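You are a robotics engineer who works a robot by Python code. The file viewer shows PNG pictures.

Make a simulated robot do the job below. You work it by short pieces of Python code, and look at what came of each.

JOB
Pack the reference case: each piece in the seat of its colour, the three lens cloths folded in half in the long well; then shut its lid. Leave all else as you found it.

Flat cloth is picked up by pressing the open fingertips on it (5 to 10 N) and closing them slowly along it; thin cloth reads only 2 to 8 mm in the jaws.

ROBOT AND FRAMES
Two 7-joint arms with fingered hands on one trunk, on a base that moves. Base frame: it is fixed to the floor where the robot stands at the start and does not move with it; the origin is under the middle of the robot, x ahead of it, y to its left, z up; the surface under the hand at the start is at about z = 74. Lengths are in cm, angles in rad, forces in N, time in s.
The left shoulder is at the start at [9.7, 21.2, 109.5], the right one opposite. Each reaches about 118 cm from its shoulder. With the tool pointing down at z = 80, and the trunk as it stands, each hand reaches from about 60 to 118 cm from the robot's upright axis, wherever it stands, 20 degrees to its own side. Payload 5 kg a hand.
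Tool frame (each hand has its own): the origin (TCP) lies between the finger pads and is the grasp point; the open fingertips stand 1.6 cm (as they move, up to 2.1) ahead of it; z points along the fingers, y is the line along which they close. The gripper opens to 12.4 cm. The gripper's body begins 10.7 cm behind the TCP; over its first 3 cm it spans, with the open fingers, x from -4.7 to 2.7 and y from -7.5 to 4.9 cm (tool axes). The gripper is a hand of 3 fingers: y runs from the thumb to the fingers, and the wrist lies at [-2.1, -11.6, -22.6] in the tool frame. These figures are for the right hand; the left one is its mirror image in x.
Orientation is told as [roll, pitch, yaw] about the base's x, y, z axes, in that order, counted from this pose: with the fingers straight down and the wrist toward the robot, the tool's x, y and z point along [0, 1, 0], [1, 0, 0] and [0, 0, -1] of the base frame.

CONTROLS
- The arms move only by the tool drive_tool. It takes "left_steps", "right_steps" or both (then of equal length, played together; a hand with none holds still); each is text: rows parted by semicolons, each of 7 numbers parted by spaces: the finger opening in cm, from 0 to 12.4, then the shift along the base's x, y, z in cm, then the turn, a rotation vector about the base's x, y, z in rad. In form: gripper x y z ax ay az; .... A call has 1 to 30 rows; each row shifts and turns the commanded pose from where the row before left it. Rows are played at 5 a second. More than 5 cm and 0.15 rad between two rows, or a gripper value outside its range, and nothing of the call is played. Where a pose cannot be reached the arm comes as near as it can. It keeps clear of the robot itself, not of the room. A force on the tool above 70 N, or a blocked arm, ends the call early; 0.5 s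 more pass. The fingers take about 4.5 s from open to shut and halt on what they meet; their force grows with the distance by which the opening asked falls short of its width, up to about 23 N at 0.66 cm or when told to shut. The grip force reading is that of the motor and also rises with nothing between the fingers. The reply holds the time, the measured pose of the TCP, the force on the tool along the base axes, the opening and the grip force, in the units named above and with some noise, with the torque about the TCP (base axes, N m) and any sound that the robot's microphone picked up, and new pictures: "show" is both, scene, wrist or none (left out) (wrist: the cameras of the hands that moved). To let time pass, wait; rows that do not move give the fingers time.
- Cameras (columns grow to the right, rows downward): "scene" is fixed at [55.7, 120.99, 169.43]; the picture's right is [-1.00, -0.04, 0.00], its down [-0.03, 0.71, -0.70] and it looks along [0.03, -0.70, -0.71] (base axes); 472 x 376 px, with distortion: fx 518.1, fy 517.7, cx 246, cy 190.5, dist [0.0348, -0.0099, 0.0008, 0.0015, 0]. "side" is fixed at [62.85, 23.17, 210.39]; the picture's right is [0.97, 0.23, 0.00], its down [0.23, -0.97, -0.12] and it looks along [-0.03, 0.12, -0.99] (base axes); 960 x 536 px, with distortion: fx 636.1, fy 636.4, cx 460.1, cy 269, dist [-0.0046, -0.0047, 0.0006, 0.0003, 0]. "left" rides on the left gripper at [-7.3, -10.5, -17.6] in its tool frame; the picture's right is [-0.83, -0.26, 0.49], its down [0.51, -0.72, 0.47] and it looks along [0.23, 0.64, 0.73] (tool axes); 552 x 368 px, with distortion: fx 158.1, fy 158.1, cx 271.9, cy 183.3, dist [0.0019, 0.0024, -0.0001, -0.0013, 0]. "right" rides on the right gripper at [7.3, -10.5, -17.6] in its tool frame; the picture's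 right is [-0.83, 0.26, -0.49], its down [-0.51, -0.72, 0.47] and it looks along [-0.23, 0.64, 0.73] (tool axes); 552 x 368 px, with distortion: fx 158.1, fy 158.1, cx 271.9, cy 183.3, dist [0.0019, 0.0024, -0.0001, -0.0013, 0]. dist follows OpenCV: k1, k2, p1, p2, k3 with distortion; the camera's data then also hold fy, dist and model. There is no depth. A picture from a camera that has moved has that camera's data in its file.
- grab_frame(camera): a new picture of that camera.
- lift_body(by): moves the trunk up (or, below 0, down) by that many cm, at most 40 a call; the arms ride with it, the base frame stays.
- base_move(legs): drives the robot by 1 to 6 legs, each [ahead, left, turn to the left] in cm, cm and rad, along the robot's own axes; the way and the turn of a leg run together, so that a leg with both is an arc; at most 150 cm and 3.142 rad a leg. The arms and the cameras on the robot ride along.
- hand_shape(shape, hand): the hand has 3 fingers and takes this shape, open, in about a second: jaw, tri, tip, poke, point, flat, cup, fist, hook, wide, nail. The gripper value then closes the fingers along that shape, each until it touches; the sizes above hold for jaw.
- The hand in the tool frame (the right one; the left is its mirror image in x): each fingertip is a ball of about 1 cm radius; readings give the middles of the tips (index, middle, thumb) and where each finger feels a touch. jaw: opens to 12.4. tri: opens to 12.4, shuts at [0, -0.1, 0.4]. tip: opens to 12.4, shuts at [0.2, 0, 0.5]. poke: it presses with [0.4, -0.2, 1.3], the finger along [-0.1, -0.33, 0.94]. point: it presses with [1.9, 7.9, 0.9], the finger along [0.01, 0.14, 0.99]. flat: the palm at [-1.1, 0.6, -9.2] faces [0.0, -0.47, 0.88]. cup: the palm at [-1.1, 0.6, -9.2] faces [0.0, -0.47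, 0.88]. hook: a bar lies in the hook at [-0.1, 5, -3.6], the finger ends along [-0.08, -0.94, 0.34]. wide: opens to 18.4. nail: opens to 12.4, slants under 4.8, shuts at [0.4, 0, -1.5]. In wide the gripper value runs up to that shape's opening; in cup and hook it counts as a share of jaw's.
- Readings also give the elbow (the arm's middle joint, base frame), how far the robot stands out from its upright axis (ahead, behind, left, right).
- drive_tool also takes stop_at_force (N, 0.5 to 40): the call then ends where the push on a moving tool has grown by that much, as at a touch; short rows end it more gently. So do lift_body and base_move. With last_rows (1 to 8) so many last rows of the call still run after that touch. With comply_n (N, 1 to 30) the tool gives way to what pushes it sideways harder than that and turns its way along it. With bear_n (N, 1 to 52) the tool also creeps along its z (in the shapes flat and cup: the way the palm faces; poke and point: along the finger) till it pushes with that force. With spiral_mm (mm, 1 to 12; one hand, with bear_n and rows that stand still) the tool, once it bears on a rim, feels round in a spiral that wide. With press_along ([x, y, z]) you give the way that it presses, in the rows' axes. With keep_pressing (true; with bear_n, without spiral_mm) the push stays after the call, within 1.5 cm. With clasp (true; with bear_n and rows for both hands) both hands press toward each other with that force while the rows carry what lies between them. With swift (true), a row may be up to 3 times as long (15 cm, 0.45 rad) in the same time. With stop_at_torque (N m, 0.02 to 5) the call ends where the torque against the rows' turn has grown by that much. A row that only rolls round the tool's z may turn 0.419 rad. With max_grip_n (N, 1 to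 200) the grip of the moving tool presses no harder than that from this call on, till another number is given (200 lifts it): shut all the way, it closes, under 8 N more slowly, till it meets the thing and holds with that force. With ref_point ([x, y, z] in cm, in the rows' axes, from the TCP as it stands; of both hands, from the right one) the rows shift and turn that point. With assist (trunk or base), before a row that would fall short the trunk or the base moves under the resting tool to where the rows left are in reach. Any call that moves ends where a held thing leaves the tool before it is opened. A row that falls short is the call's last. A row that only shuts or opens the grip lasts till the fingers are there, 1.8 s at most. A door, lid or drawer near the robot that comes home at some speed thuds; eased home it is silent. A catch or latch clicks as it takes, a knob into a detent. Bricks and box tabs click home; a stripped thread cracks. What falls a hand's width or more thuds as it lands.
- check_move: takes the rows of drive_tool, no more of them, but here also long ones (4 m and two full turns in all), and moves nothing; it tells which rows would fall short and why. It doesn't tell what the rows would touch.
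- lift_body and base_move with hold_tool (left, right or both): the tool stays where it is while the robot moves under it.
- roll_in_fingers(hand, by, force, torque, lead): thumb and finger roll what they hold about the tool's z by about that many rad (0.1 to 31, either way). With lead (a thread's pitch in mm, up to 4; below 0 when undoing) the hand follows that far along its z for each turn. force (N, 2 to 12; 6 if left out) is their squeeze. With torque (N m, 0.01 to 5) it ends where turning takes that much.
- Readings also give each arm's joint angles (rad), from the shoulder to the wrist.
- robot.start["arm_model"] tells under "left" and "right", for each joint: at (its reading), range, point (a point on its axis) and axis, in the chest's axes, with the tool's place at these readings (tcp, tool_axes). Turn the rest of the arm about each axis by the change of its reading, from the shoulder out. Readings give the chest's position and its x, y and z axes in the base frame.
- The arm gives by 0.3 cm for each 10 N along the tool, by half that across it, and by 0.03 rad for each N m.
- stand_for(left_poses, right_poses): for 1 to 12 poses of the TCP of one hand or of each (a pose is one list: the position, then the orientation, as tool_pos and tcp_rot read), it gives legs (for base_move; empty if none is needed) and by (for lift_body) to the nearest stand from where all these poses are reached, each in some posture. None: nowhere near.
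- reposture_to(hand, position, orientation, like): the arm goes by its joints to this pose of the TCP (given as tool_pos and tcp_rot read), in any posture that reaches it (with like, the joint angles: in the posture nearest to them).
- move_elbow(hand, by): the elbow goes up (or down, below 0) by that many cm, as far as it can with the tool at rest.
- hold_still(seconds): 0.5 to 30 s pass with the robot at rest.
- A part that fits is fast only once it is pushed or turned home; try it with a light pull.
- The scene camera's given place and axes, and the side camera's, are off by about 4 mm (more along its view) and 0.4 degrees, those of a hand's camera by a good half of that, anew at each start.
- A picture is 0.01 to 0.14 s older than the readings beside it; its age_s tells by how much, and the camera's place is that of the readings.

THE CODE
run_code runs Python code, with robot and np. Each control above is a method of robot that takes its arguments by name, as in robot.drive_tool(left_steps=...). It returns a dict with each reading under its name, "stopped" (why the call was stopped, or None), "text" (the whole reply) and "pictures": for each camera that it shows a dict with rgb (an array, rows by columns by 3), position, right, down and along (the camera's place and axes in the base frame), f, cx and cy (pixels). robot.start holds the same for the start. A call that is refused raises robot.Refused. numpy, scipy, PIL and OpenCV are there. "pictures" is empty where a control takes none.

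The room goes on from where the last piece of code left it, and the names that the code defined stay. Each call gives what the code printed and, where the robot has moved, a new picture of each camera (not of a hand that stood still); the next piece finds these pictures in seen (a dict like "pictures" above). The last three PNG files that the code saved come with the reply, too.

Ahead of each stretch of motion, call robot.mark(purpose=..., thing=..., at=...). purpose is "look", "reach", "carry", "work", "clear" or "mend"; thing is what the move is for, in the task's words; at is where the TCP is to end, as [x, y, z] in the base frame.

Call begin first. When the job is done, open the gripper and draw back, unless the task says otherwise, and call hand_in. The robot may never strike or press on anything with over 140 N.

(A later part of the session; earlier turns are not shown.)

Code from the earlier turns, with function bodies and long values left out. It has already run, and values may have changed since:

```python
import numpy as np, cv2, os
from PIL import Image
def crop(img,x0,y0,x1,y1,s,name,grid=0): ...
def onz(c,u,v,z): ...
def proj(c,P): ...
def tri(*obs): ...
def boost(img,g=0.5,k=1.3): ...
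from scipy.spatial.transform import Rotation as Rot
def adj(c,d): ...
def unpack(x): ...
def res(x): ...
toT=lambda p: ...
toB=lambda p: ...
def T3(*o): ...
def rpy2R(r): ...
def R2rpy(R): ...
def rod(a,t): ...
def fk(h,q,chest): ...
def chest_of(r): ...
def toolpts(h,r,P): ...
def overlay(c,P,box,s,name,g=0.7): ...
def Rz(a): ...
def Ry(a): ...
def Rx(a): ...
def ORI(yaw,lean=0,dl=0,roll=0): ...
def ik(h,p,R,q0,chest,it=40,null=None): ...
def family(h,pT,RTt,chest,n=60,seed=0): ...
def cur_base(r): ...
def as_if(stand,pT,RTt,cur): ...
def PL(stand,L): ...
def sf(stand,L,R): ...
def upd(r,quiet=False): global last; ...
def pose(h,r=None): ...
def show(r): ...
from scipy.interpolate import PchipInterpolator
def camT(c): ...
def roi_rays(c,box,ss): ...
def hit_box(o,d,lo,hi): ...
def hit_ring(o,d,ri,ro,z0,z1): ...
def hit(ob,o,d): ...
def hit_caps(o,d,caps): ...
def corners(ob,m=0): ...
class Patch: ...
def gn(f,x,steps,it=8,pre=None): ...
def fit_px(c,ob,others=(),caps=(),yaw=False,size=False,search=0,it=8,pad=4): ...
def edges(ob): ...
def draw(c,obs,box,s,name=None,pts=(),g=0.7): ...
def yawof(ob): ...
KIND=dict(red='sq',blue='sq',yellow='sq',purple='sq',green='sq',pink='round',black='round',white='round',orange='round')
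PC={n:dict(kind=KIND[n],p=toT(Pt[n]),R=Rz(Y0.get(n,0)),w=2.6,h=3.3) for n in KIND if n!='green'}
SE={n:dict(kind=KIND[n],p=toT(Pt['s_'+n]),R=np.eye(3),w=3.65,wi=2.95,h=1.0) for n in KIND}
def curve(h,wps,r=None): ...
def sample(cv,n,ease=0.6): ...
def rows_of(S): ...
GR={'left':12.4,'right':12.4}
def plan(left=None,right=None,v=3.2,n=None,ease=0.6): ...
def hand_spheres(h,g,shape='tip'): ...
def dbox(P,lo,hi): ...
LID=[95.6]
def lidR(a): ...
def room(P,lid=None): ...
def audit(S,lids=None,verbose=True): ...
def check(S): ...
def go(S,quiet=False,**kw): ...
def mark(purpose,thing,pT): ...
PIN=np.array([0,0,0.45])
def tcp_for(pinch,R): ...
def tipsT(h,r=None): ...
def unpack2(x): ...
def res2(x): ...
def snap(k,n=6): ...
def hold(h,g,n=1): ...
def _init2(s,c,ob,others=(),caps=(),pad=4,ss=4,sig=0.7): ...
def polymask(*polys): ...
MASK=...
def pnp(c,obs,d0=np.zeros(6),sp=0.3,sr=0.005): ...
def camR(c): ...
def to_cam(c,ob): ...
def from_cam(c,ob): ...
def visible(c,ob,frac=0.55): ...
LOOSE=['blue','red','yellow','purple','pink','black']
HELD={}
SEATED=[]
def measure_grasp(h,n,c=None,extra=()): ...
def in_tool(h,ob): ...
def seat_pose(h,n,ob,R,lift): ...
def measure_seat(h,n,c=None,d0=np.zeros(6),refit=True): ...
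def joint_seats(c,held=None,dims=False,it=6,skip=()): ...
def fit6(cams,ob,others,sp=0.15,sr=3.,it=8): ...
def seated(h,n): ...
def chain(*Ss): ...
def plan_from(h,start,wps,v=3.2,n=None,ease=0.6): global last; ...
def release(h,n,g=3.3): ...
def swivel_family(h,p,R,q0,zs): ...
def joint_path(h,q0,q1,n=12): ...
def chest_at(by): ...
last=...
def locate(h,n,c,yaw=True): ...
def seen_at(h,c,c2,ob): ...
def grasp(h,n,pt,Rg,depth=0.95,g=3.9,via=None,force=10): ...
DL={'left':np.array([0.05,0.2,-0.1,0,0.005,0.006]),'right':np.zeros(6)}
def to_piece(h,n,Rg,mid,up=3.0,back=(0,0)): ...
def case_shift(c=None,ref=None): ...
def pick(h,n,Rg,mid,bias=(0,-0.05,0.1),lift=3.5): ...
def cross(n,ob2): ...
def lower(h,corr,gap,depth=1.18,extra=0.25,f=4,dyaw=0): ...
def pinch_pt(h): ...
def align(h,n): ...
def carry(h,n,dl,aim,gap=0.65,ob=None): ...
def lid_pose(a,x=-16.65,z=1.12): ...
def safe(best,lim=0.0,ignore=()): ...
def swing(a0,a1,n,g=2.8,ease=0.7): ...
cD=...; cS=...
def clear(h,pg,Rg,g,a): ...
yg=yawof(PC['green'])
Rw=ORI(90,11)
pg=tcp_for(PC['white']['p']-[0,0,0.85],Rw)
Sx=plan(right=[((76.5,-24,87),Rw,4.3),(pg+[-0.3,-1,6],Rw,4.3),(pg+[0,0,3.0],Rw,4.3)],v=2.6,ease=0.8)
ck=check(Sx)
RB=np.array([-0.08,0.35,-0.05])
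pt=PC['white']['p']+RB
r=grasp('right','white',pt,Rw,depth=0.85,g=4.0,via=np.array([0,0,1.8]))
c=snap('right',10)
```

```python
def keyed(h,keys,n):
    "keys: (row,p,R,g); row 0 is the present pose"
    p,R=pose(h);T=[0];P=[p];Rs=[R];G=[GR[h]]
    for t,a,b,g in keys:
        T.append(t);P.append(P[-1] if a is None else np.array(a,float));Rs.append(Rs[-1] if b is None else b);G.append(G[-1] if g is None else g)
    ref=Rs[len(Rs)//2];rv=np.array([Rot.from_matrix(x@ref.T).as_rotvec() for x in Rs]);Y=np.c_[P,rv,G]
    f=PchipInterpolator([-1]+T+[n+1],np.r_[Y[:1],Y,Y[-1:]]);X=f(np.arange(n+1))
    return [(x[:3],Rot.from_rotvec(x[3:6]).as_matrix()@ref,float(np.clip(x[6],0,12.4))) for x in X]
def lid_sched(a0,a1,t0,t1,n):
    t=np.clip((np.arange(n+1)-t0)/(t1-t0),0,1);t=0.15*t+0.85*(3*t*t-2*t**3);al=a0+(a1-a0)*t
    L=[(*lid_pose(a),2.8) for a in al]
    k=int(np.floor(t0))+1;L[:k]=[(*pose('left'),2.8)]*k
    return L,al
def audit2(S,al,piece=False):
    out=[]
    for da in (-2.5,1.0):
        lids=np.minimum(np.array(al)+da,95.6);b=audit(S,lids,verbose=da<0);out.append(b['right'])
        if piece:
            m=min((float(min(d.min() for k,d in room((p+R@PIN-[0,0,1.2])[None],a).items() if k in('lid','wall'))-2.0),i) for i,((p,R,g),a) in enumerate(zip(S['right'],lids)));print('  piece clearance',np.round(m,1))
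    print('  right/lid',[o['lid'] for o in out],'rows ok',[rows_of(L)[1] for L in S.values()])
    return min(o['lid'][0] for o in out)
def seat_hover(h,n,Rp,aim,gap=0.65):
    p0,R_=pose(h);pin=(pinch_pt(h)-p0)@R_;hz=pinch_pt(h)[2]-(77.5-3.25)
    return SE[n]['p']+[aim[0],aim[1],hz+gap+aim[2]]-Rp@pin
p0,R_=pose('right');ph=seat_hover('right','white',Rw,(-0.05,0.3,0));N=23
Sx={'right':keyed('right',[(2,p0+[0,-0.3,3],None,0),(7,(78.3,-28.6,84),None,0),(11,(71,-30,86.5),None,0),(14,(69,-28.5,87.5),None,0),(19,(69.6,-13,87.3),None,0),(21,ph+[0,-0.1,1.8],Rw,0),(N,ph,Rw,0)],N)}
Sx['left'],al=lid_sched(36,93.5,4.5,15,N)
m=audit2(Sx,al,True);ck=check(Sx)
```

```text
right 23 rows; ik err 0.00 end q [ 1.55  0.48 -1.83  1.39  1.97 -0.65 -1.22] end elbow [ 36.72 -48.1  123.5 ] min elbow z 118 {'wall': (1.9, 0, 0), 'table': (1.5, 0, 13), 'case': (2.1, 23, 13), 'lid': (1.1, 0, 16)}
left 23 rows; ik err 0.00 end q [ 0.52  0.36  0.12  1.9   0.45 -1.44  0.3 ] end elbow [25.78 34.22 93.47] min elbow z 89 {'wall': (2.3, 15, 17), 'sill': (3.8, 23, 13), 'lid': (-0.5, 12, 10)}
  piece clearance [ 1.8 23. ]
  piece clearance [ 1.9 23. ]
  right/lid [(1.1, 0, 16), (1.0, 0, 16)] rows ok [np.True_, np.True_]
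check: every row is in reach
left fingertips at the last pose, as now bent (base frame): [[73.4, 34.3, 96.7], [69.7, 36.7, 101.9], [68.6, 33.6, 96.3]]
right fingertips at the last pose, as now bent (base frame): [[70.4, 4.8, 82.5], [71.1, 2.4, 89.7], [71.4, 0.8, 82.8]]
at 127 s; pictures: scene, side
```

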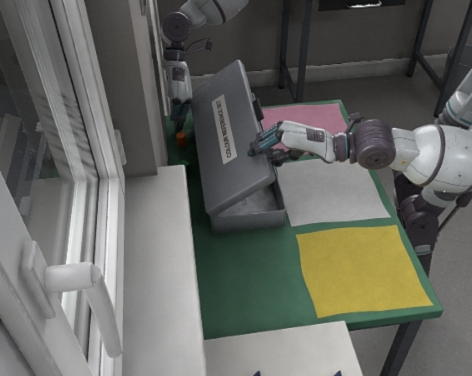

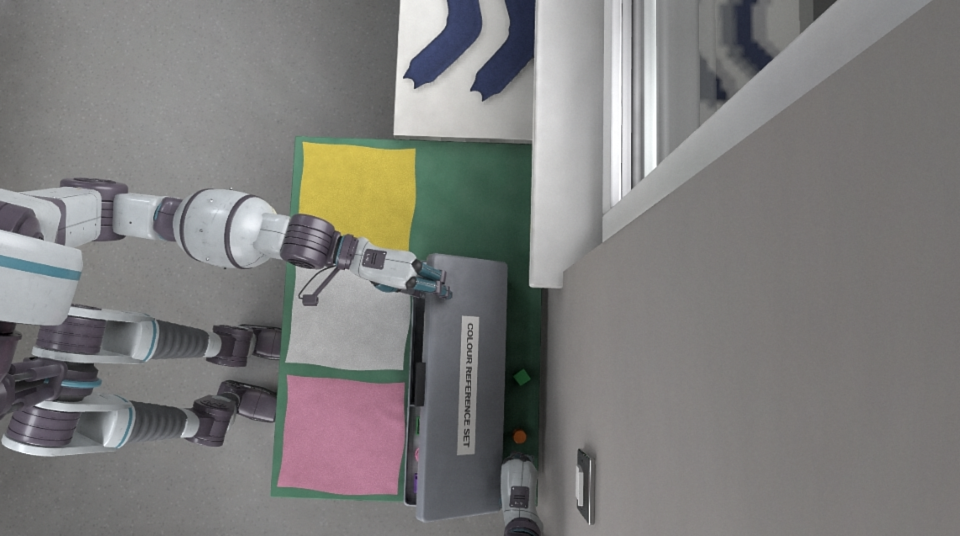

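```python
mark('carry','white piece',ph-[0,0,1.8])
r=go(Sx);LID[0]=94.5
MASK['right']=polymask([(551,130),(312,135),(303,150),(283,178),(270,203),(276,205),(282,207),(283,216),(280,222),(268,221),(262,228),(260,243),(276,246),(298,256),(360,232),(490,368),(551,368)])
def held_guess(h,n,c,yaw=0):
    pp=pinch_pt(h);p,R=pose(h);ob=dict(PC[n],p=pp+[0,0,0.87],R=Rz(yaw));f=fit_px(c,ob,list(SE.values()),pad=2,yaw=KIND[n]=='sq',search=2);print('  in hand shift',f['p']-ob['p'],yawof(f));HELD[h]=to_cam(c,f)
c=snap('right',10);c['mask']=MASK['right'];held_guess('right','white',c)
DL['right']=np.array([0.05,-0.3,0,0,0,0])
cb,ob2,off=align('right','white')
draw(cb,list(SE.values())+[PC[m] for m in SEATED],(150,110,320,290),6,'c.png',g=0.6)
```

```text
t 132.3 stopped: None chest [0.88, -0.01, 135.67]
  left T [76.21 20.   96.93] z [ 0.08 -0.26 -0.96] y [ 1.   -0.    0.09] F [1.0, 0.2, 0.3] open 2.94 grip 0.1 elbowT [25.83 34.27 93.52] q [0.52, 0.365, 0.117, 1.901, 0.459, -1.436, 0.298]
  right T [ 70.15 -10.77  82.99] z [ 0.19 -0.   -0.98] y [-0.01  1.   -0.  ] F [-0.7, 0.4, 0.5] open 2.27 grip 9.8 elbowT [ 36.98 -47.97 123.91] q [1.567, 0.475, -1.85, 1.382, 1.991, -0.649, -1.234]
  extra {'left_touch': [[-0.18, 1.61, 0.35], None, None], 'right_touch': [[0.13, 1.3, 0.51], None, [0.02, -1.32, 0.3]], "left joints allow a turn about the tool's z of": [3.665, -3.84], "right joints allow a turn about the tool's z of": [0.349, -2.269], 'stops so far': 1}
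  in hand shift [0.06 0.15 0.14] 0.0
  held piece shifted by px [-0.02  0.04] err 4.5
  pnp [-0.02 -0.26  0.12 -0.05  0.14 -0.26] res [0.22, 0.61, 0.32, 0.41, 1.13, 0.98, 0.29, 1.0, 1.69]
  pnp [-0.04 -0.26  0.14 -0.06  0.14 -0.27] res [0.24, 0.69, 0.27, 0.35, 0.96, 1.04, 0.21, 1.01, 1.57]
  foot - seat [-0.05  0.11  0.82] yaw -0.3 axis [0. 0. 1.]
  grasp as measured: foot - seat [-0.05  0.11  0.82]
  refit: foot - seat [-0.05  0.1   0.82] yaw -0.3 | pinch - seat [-0.07  0.29  2.96]
at 132 s; pictures: scene, right, left, side, a.png, b.png, c.png
```

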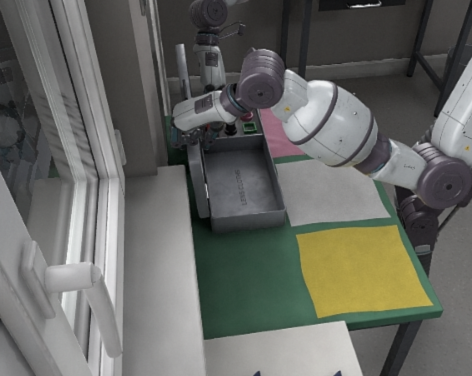

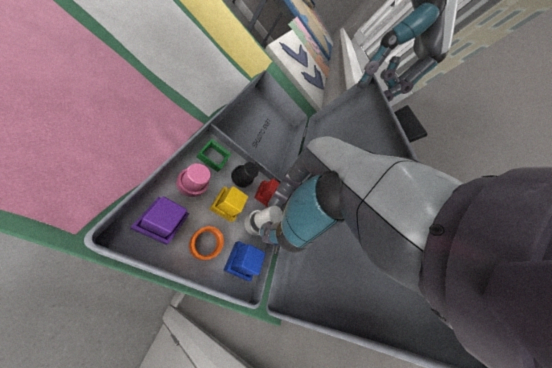

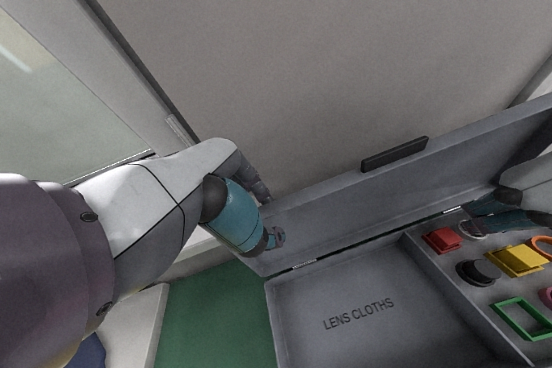

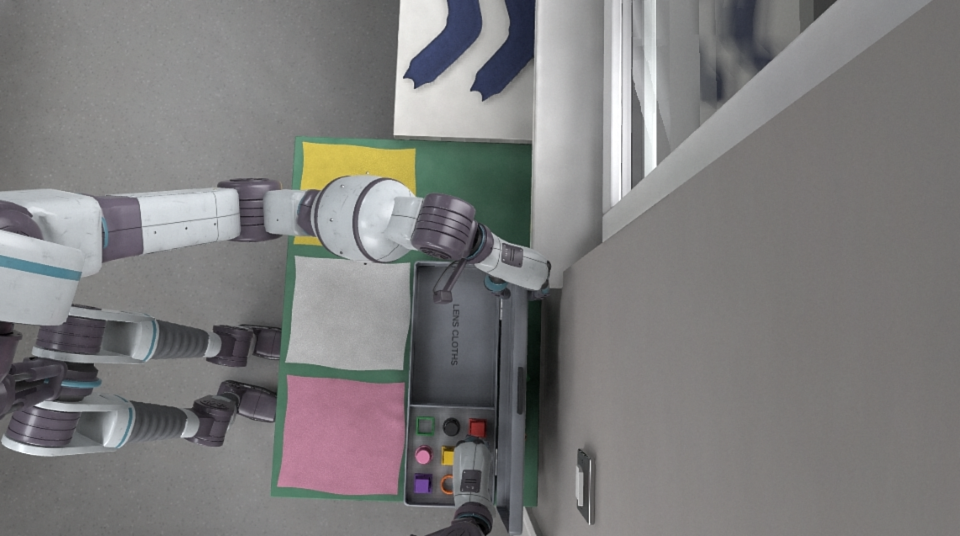

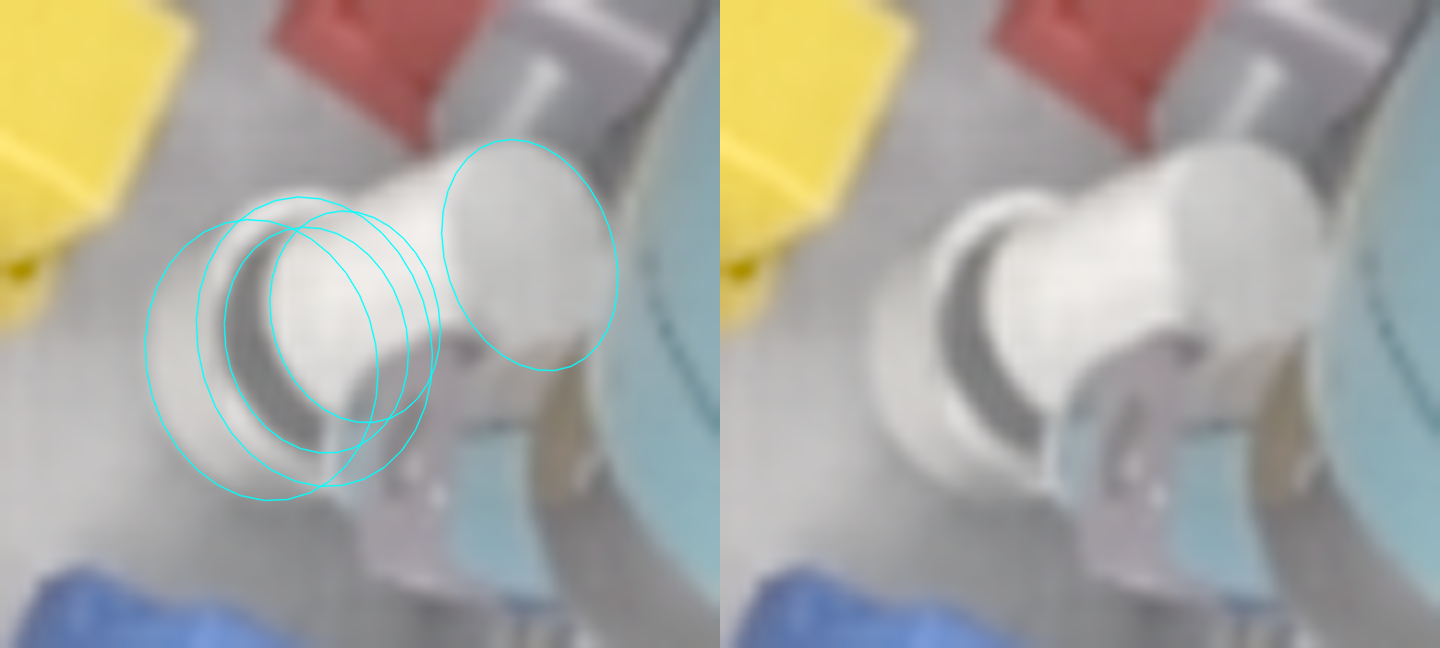

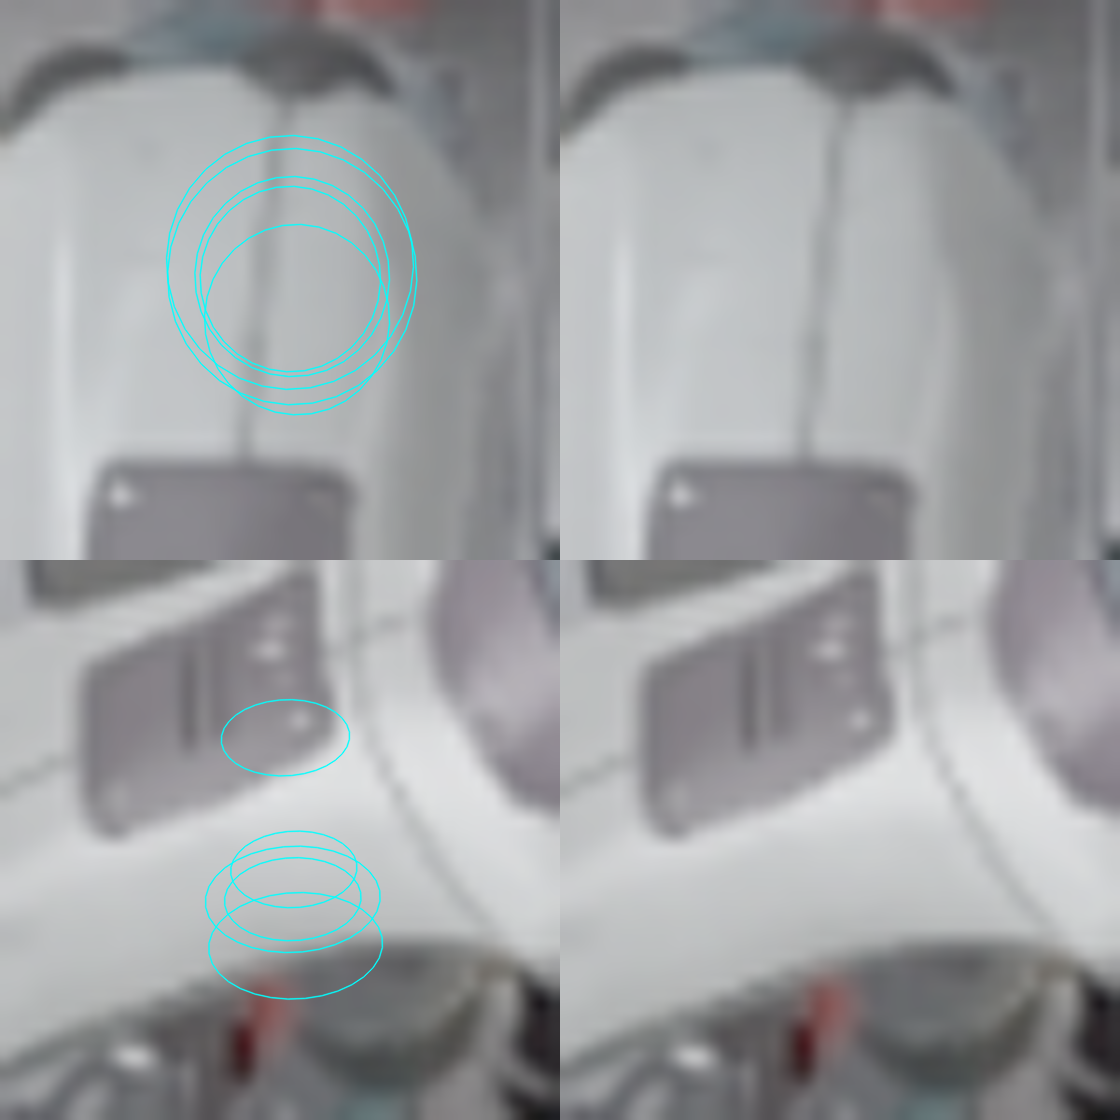

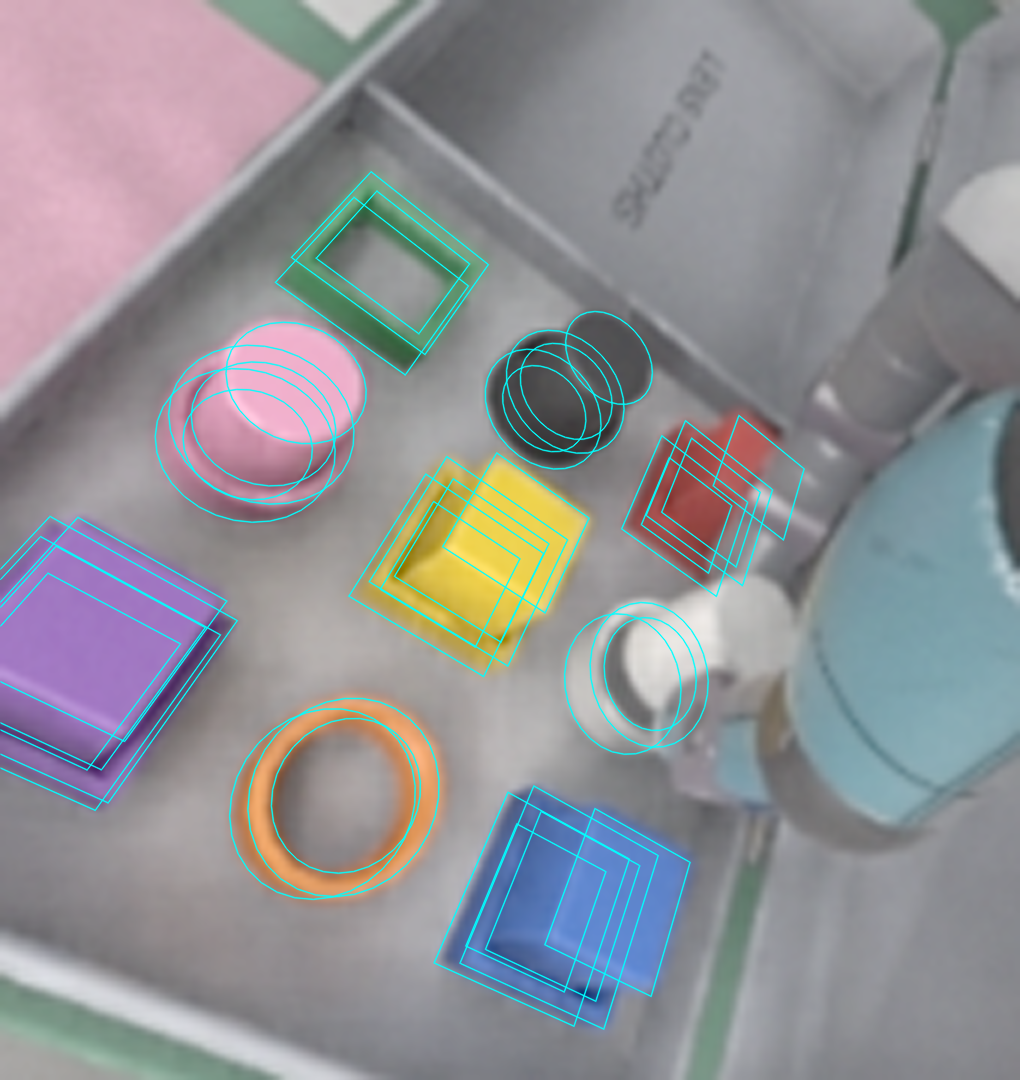

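```python
dep=lower('right',[0.0,-0.07],0.72)
print('pinch - seat',pinch_pt('right')-SE['white']['p'])
crop(boost(snap('right')['rgb'],0.6,1.05),225,185,305,255,10,'a.png')
```

```text
lowered [ 0.01 -0.08 -1.79] into the seat by 1.07 stop: stopped in row 8 (right hand): the force on the tool changed by as much as was asked; the commanded pose now lies on the row's line, as far along as the tool got F [-0.59  0.62  1.5 ] open 2.27
pinch - seat [-0.08  0.15  1.19]
at 135 s; pictures: scene, right, side, a.png
```

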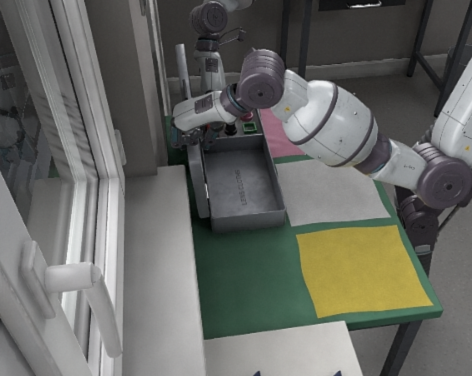

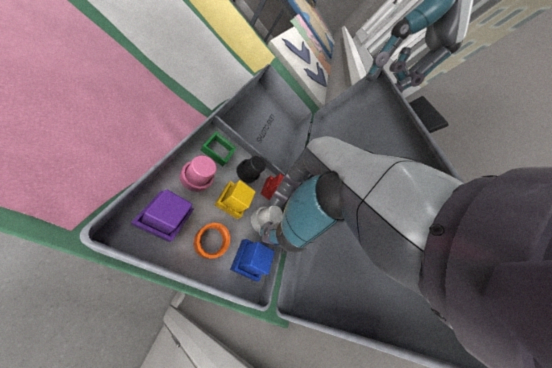

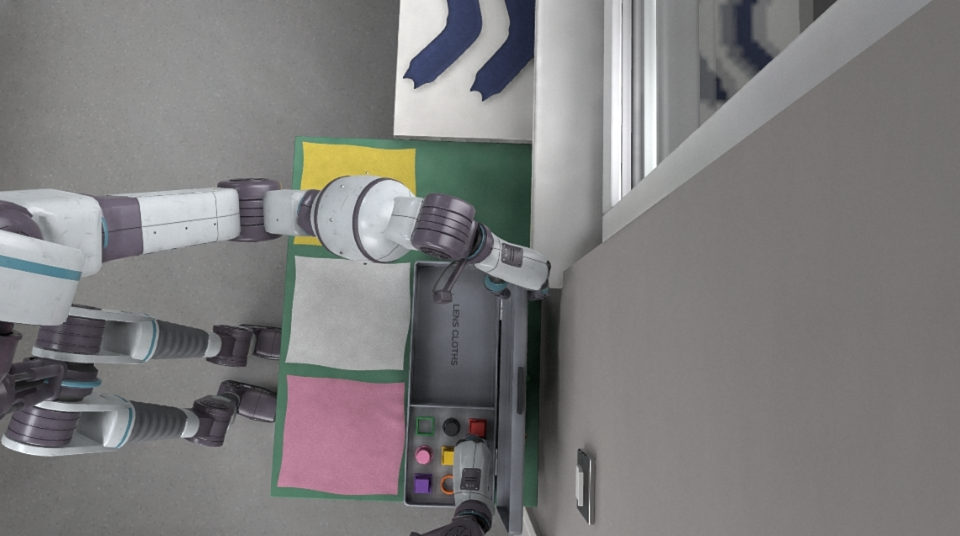

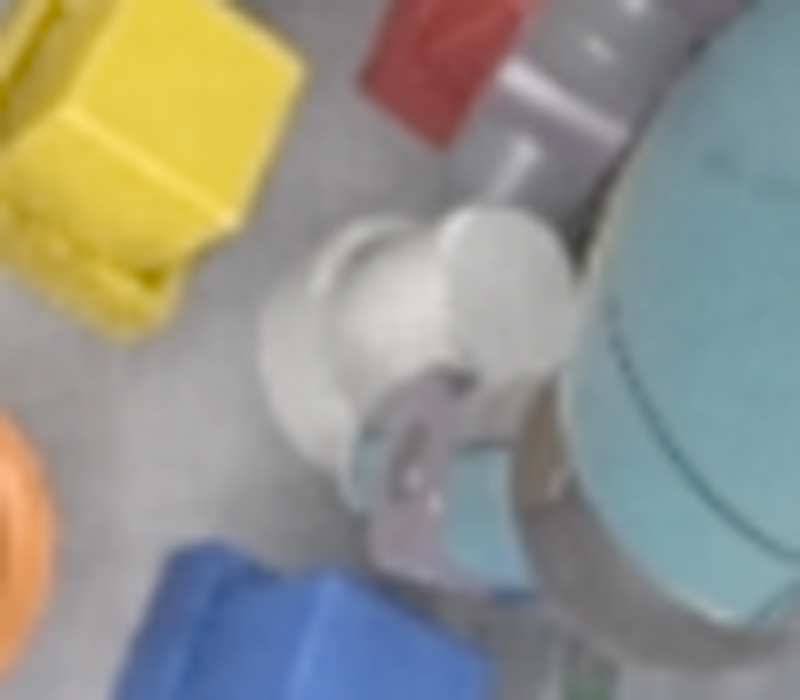

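```python
p0,R_=pose('right');Ro=ORI(90,9);pg=tcp_for(PC['orange']['p']+RB+[0.05,-0.02,0.05]-[0,0,0.85],Ro);N=28
def build():
    Sx={'right':keyed('right',[(2,p0+[0,0,3.2],None,3.4),(4,(69.6,-15,86),None,3.8),(8,(69.5,-28.5,86),None,4.2),(12,(74,-30,85),None,4.3),(16,(78.8,-27,83.5),Ro,4.3),(22,pg+[0,-2,5.5],Ro,4.3),(25,pg+[0,0,2.6],Ro,4.2),(N,pg,Ro,4.0)],N)}
    Sx['left'],al=lid_sched(93.5,36,7.5,18,N)
    Sx['right']+=[(pg,Ro,0.0)]*2;Sx['left']+=[Sx['left'][-1]]*2;return Sx,np.r_[al,36,36]
Sx,al=build();m=audit2(Sx,al);ck=check(Sx)
if m>0.6 and ck['text'].startswith('every row'):
    release('right','white');p0,R_=pose('right');Sx,al=build()
    mark('reach','orange piece',pg);r=go(Sx,max_grip_n=10);print(pose('right')[0]-pg);LID[0]=33.5
    c=snap('right',10);draw(c,[PC['orange']],(225,170,305,270),8,'a.png',tipsT('right'),g=0.55)
```

```text
right 30 rows; ik err 0.00 end q [ 1.44  0.21 -1.75  0.88  2.13 -0.8  -1.49] end elbow [ 40.98 -35.97 117.88] min elbow z 118 {'wall': (1.5, 18, 0), 'table': (1.7, 30, 13), 'case': (0.2, 0, 13), 'lid': (0.9, 27, 15)}
left 30 rows; ik err 0.00 end q [-0.15  0.22  0.2   2.18  0.42 -0.39  0.06] end elbow [-5.11 33.83 90.75] min elbow z 89 {'wall': (2.3, 7, 17), 'sill': (3.9, 8, 13), 'lid': (-0.5, 0, 10)}
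  right/lid [(0.9, 27, 15), (0.8, 27, 15)] rows ok [np.True_, np.True_]
check: every row is in reach
left fingertips at the last pose, as now bent (base frame): [[58.4, 31.5, 92.4], [52.1, 33.3, 94.4], [54.8, 31.0, 89.1]]
right fingertips at the last pose, as now bent (base frame): [[78.2, 10.1, 76.5], [78.9, 8.0, 84.3], [79.1, 6.2, 76.7]]
t 143.8 stopped: None chest [0.85, -0.01, 135.68]
  left T [61.23 20.01 90.97] z [ 0.67 -0.26 -0.69] y [0.72 0.   0.7 ] F [-0.2, -0.1, -0.9] open 2.7 grip 0.2 elbowT [-5.16 34.22 90.92] q [-0.157, 0.227, 0.192, 2.176, 0.412, -0.38, 0.072]
  right T [78.79 -6.88 77.07] z [ 0.16  0.   -0.99] y [-0.  1.  0.] F [-0.3, 0.3, 1.2] open 2.16 grip 9.9 elbowT [ 40.88 -35.99 117.69] q [1.438, 0.206, -1.737, 0.874, 2.126, -0.803, -1.491]
  extra {'left_mean force': [-0.34, -0.06, -1.13], 'left_touch': [None, None, [-0.11, -1.91, -0.63]], 'right_mean force': [-0.26, 0.22, 0.93], 'right_touch': [[0.19, 1.17, 0.43], None, [-0.07, -1.34, 0.4]], "left joints allow a turn about the tool's z of": [1.222, -0.175], "right joints allow a turn about the tool's z of": [0.524, -0.698], 'stops so far': 1}
[-0.03  0.06 -0.02]
at 144 s; pictures: scene, right, left, side, a.png
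```

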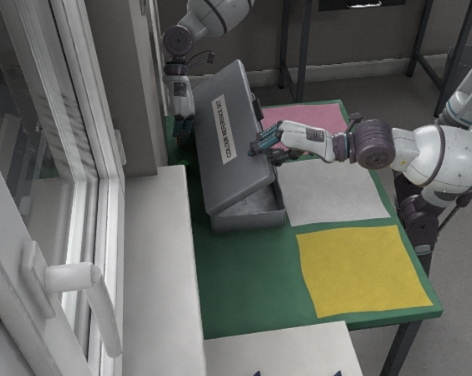

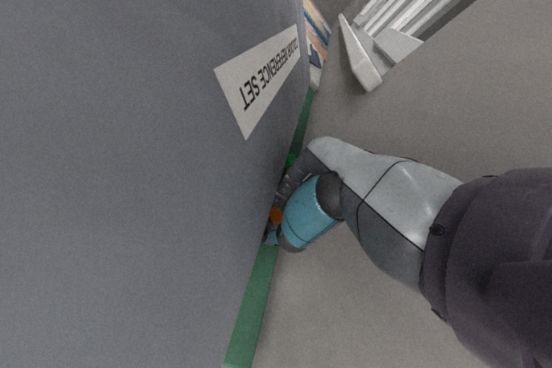

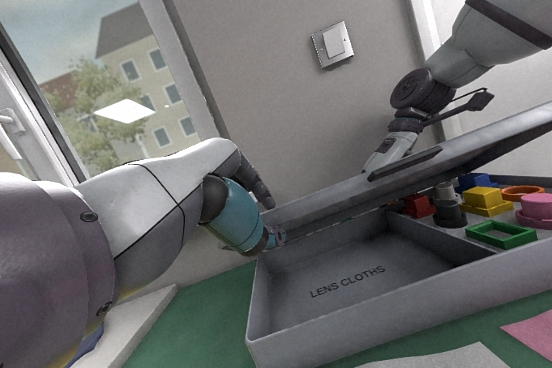

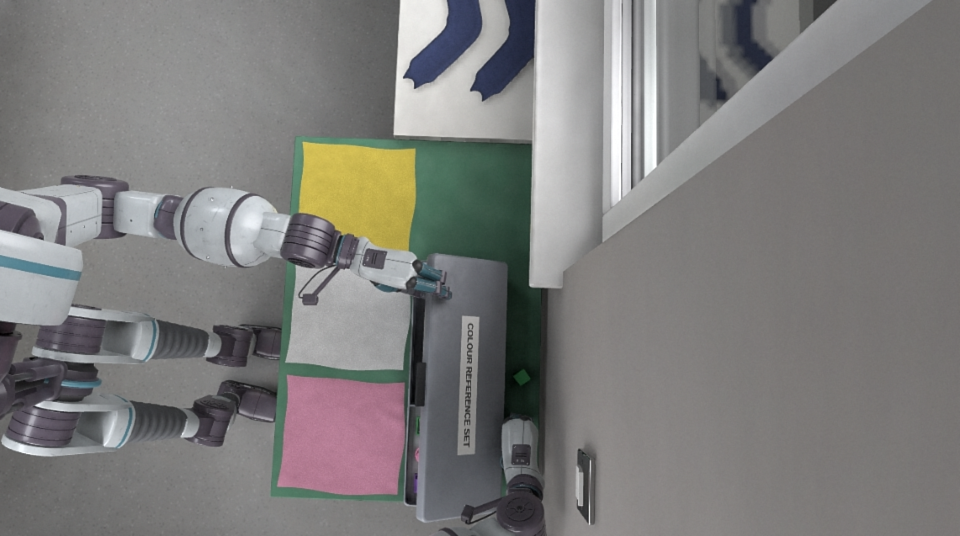

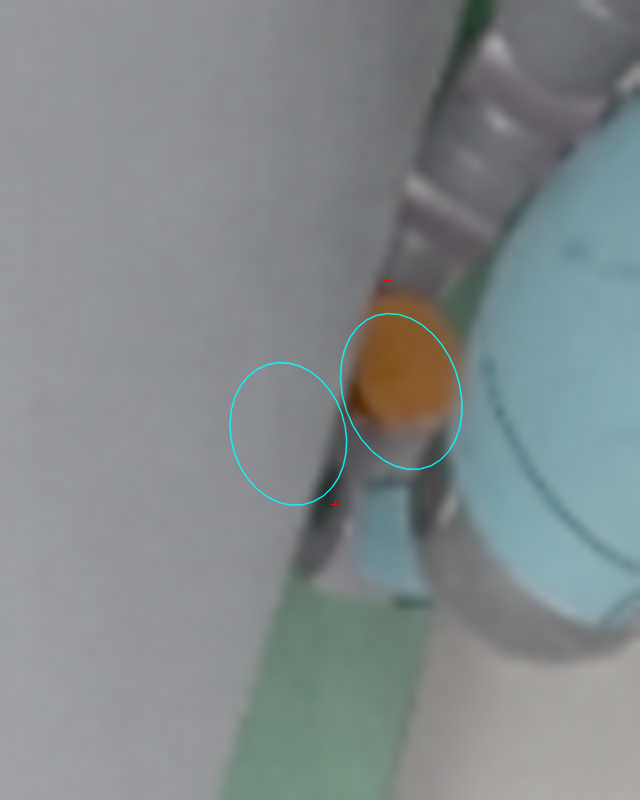

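```python
p0,R_=pose('right');ph=seat_hover('right','orange',Ro,(-0.08,0.2,0));N=24
Sx={'right':keyed('right',[(2,p0+[0,-0.3,3],None,0),(9,(78.3,-28.6,84),None,0),(13,(70,-30,86),None,0),(16,(66,-28.5,86.5),None,0),(20,(65,-18,86.3),None,0),(22,ph+[0,-0.1,1.6],Ro,0),(N,ph,Ro,0)],N)}
Sx['left'],al=lid_sched(36,93.5,7.5,18,N)
m=audit2(Sx,al,True);ck=check(Sx)
if m>0.6 and ck['text'].startswith('every row'):
    mark('carry','orange piece',ph-[0,0,1.8]);r=go(Sx);LID[0]=94.5
    c=snap('right',10);c['mask']=MASK['right'];held_guess('right','orange',c)
    DL['right']=np.array([-0.03,-0.26,0.12,0,0.002,-0.004])
    cb,ob2,off=align('right','orange')
```

```text
right 24 rows; ik err 0.00 end q [ 1.55  0.62 -1.84  1.52  1.96 -0.67 -1.22] end elbow [ 32.54 -53.5  124.23] min elbow z 118 {'wall': (1.6, 4, 0), 'table': (1.6, 0, 13), 'case': (2.1, 24, 13), 'lid': (0.9, 1, 15)}
left 24 rows; ik err 0.00 end q [ 0.52  0.36  0.12  1.9   0.46 -1.44  0.3 ] end elbow [25.79 34.3  93.46] min elbow z 89 {'wall': (2.3, 18, 17), 'sill': (3.8, 24, 13), 'lid': (-0.5, 15, 10)}
  piece clearance [1.8 6. ]
  piece clearance [1.7 6. ]
  right/lid [(0.9, 1, 15), (0.8, 1, 15)] rows ok [np.True_, np.True_]
check: every row is in reach
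left fingertips at the last pose, as now bent (base frame): [[73.3, 34.4, 96.6], [69.7, 36.7, 101.9], [68.6, 33.7, 96.3]]
right fingertips at the last pose, as now bent (base frame): [[66.4, -1.8, 82.5], [67.1, -3.9, 89.9], [67.4, -5.8, 82.8]]
t 149.3 stopped: None chest [0.84, 0.0, 135.69]
  left T [76.24 20.05 96.85] z [ 0.08 -0.26 -0.96] y [ 1.   -0.    0.08] F [1.0, 0.2, 0.4] open 2.78 grip 0.1 elbowT [25.99 34.08 93.5 ] q [0.522, 0.36, 0.12, 1.897, 0.454, -1.443, 0.293]
  right T [ 65.   -16.3   83.01] z [ 0.16  0.   -0.99] y [-0.  1.  0.] F [-0.7, 0.7, -0.2] open 2.11 grip 9.5 elbowT [ 32.56 -53.43 124.4 ] q [1.56, 0.621, -1.852, 1.52, 1.976, -0.656, -1.237]
  extra {'left_touch': [[-0.17, 1.56, 0.36], None, None], 'right_touch': [[0.17, 1.15, 0.49], None, [0.01, -1.37, 0.39]], "left joints allow a turn about the tool's z of": [3.665, -3.84], "right joints allow a turn about the tool's z of": [0.349, -2.443], 'stops so far': 1}
  in hand shift [0.15 0.04 0.12] 0.0
  held piece shifted by px [-0.01 -0.  ] err 4.4
  pnp [ 0.07 -0.23  0.12  0.02  0.27 -0.28] res [0.14, 0.09, 0.85, 0.16, 0.43, 0.44]
  pnp [ 0.07 -0.22  0.1   0.03  0.28 -0.33] res [0.12, 0.11, 0.82, 0.17, 0.4, 0.41]
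  foot - seat [0.18 0.06 0.76] yaw -0.3 axis [ 0. -0.  1.]
  grasp as measured: foot - seat [0.18 0.06 0.76]
  refit: foot - seat [0.16 0.07 0.76] yaw -0.3 | pinch - seat [-0.01  0.29  2.97]
at 149 s; pictures: scene, right, left, side, a.png, b.png
```

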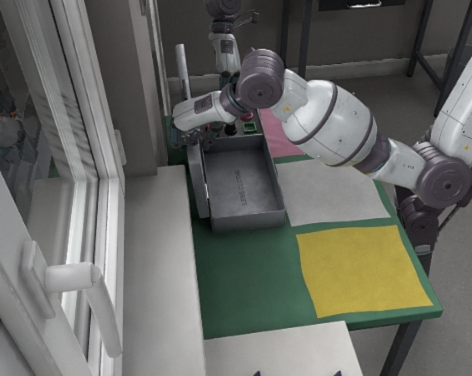

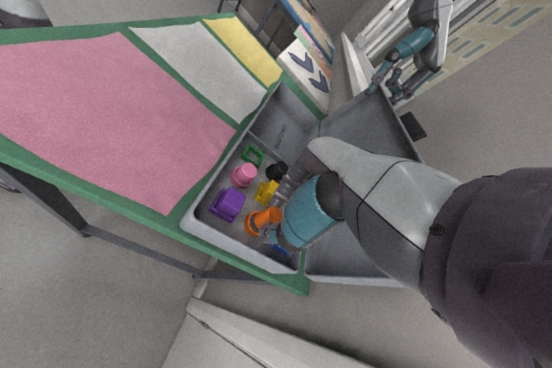

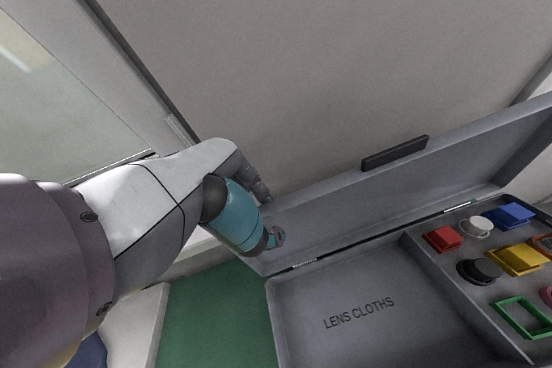

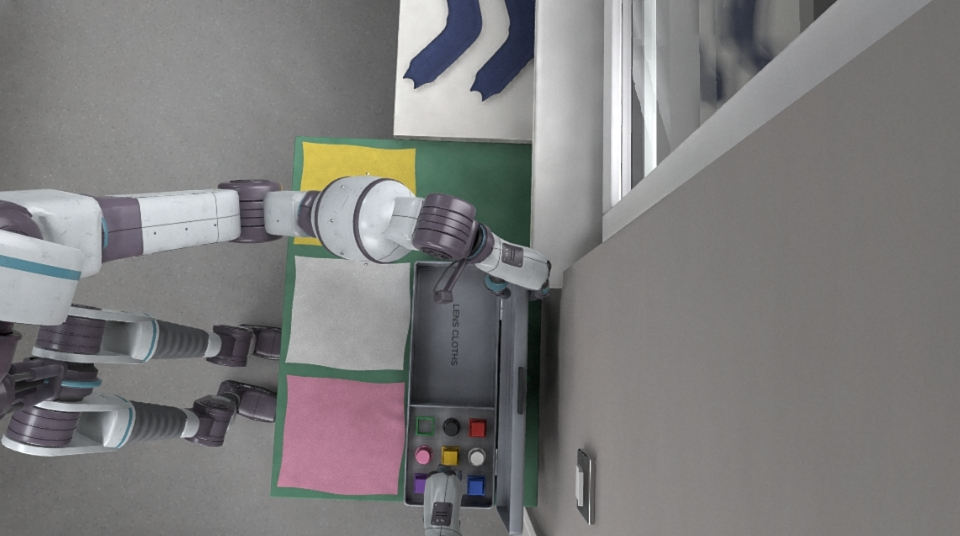

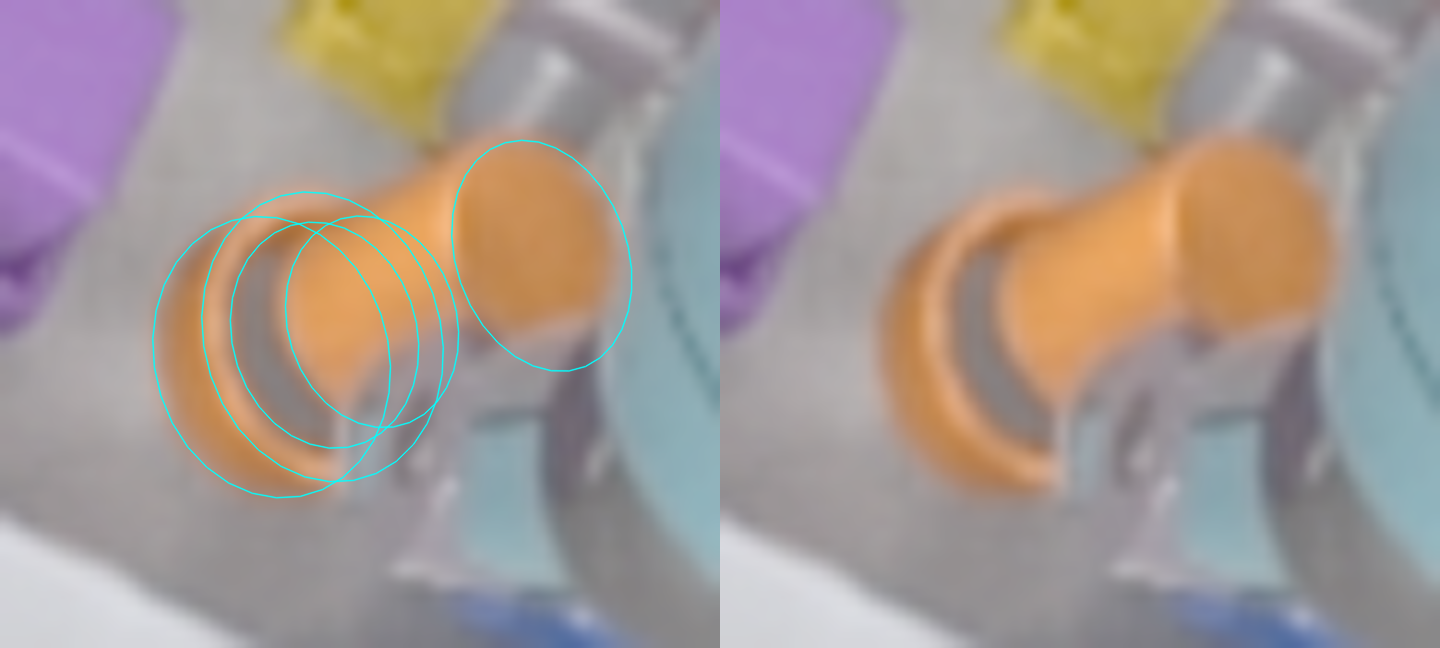

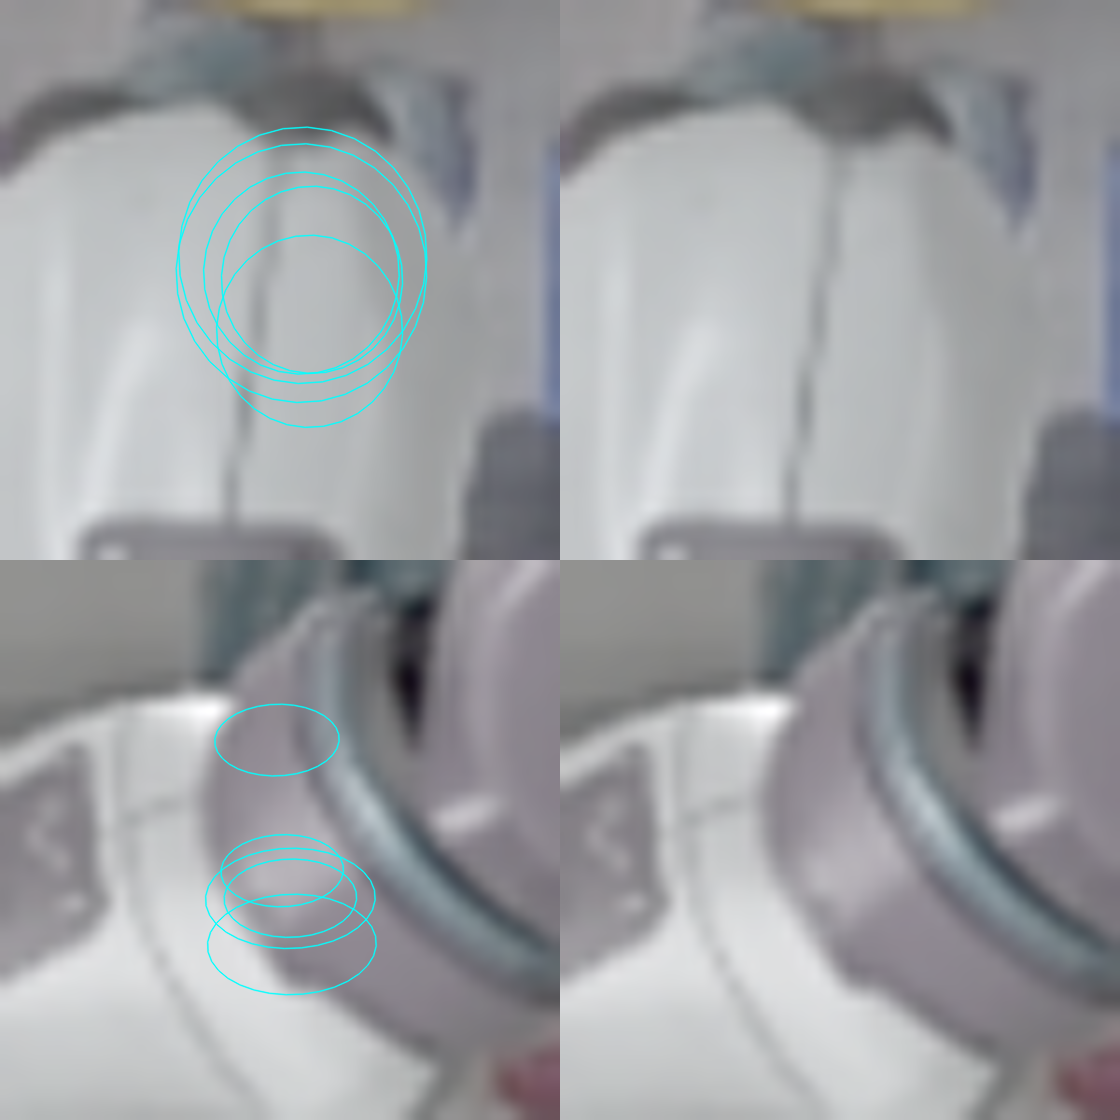

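```python
dep=lower('right',[-0.12,-0.08],0.7)
print('pinch - seat',pinch_pt('right')-SE['orange']['p'])
crop(boost(snap('right')['rgb'],0.6,1.05),225,185,305,255,8,'a.png')
def hand_spheres(h,g,shape='tip'):
    t=g/2+0.95
    L=[(-2.1,-11.6,-22.6,5.7),(-2.3,-7.5,-17,3.6),(-1.3,-4,-14,3.4),(-2.2,-1,-12.5,2.3),(0.3,-1,-12.5,2.3),(-2.2,2.3,-10.5,2.2),(0.3,2.3,-10.5,2.2),(0.4,-(t*0.15+3.3),-8,2.25),(7.6,-10.9,-18.3,2.0),(3.5,-9,-17.5,1.2),
       (0,-t,0.4,0.95),(0,-(t*0.85+0.9),-1.7,1.3),(0.2,-(t*0.45+2.3),-4.8,1.6),(0.2,t,0.45,0.95),(0.4,t*0.85+1,-1.6,1.15),(0.8,t*0.55+2.7,-4.3,1.2),(0.9,t*0.3+3.2,-7,1.15)]
    L+=[(-1.9,4.4,-5,1.3),(-1.6,2.3,-4,1.2)] if shape=='tip' else [(-1.6,t,0.5,0.95),(-2,t*0.85+1.4,-1.8,1.2),(-2.1,t*0.6+3.2,-4.5,1.3)]
    L=np.array(L,float)
    if h=='left': L[:,0]*=-1
    return L
for dl in (-20,-25,-30,-35,-40):
    for lean in (0,4,8):
        Rg=ORI(90,lean,dl);pg=tcp_for(PC['green']['p']-[0,0,0.8],Rg)
        print(dl,lean,clear('right',pg,Rg,4.4,33.5),clear('right',pg,Rg,4.4,25)['lid'])
```

```text
lowered [-0.14 -0.08 -1.73] into the seat by 1.03 stop: stopped in row 8 (right hand): the force on the tool changed by as much as was asked; the commanded pose now lies on the row's line, as far along as the tool got F [-0.1   0.02  1.4 ] open 2.15
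pinch - seat [-0.15  0.2   1.24]
-20 0 {'wall': (0.6, 5), 'lid': (0.8, 12), 'case': (2.7, 12)} (1.1, 12)
-20 4 {'wall': (1.3, 5), 'lid': (0.5, 12), 'case': (2.4, 12)} (0.8, 12)
-20 8 {'wall': (1.8, 17), 'lid': (0.1, 12), 'case': (2.0, 12)} (0.5, 12)
-25 0 {'wall': (0.5, 5), 'lid': (0.5, 12), 'case': (2.4, 12)} (0.8, 12)
-25 4 {'wall': (1.1, 17), 'lid': (0.2, 12), 'case': (2.1, 12)} (0.5, 12)
-25 8 {'wall': (1.5, 17), 'lid': (-0.1, 12), 'case': (1.8, 12)} (0.2, 12)
-30 0 {'wall': (0.4, 5), 'lid': (0.2, 12), 'case': (2.2, 11)} (0.6, 12)
-30 4 {'wall': (0.8, 17), 'lid': (-0.1, 12), 'case': (1.9, 12)} (0.3, 12)
-30 8 {'wall': (1.2, 17), 'lid': (-0.4, 12), 'case': (1.6, 12)} (-0.0, 12)
-35 0 {'wall': (0.3, 17), 'lid': (-0.0, 12), 'case': (1.9, 11)} (0.3, 12)
-35 4 {'wall': (0.6, 17), 'lid': (-0.3, 12), 'case': (1.7, 12)} (0.0, 12)
-35 8 {'wall': (0.9, 17), 'lid': (-0.6, 12), 'case': (1.4, 12)} (-0.2, 12)
-40 0 {'wall': (0.1, 17), 'lid': (-0.3, 12), 'case': (1.7, 11)} (0.1, 12)
-40 4 {'wall': (0.4, 17), 'lid': (-0.5, 12), 'case': (1.5, 12)} (-0.2, 12)
-40 8 {'wall': (0.7, 17), 'lid': (-0.8, 12), 'case': (1.3, 12)} (-0.4, 12)
at 152 s; pictures: scene, right, side, a.png
```

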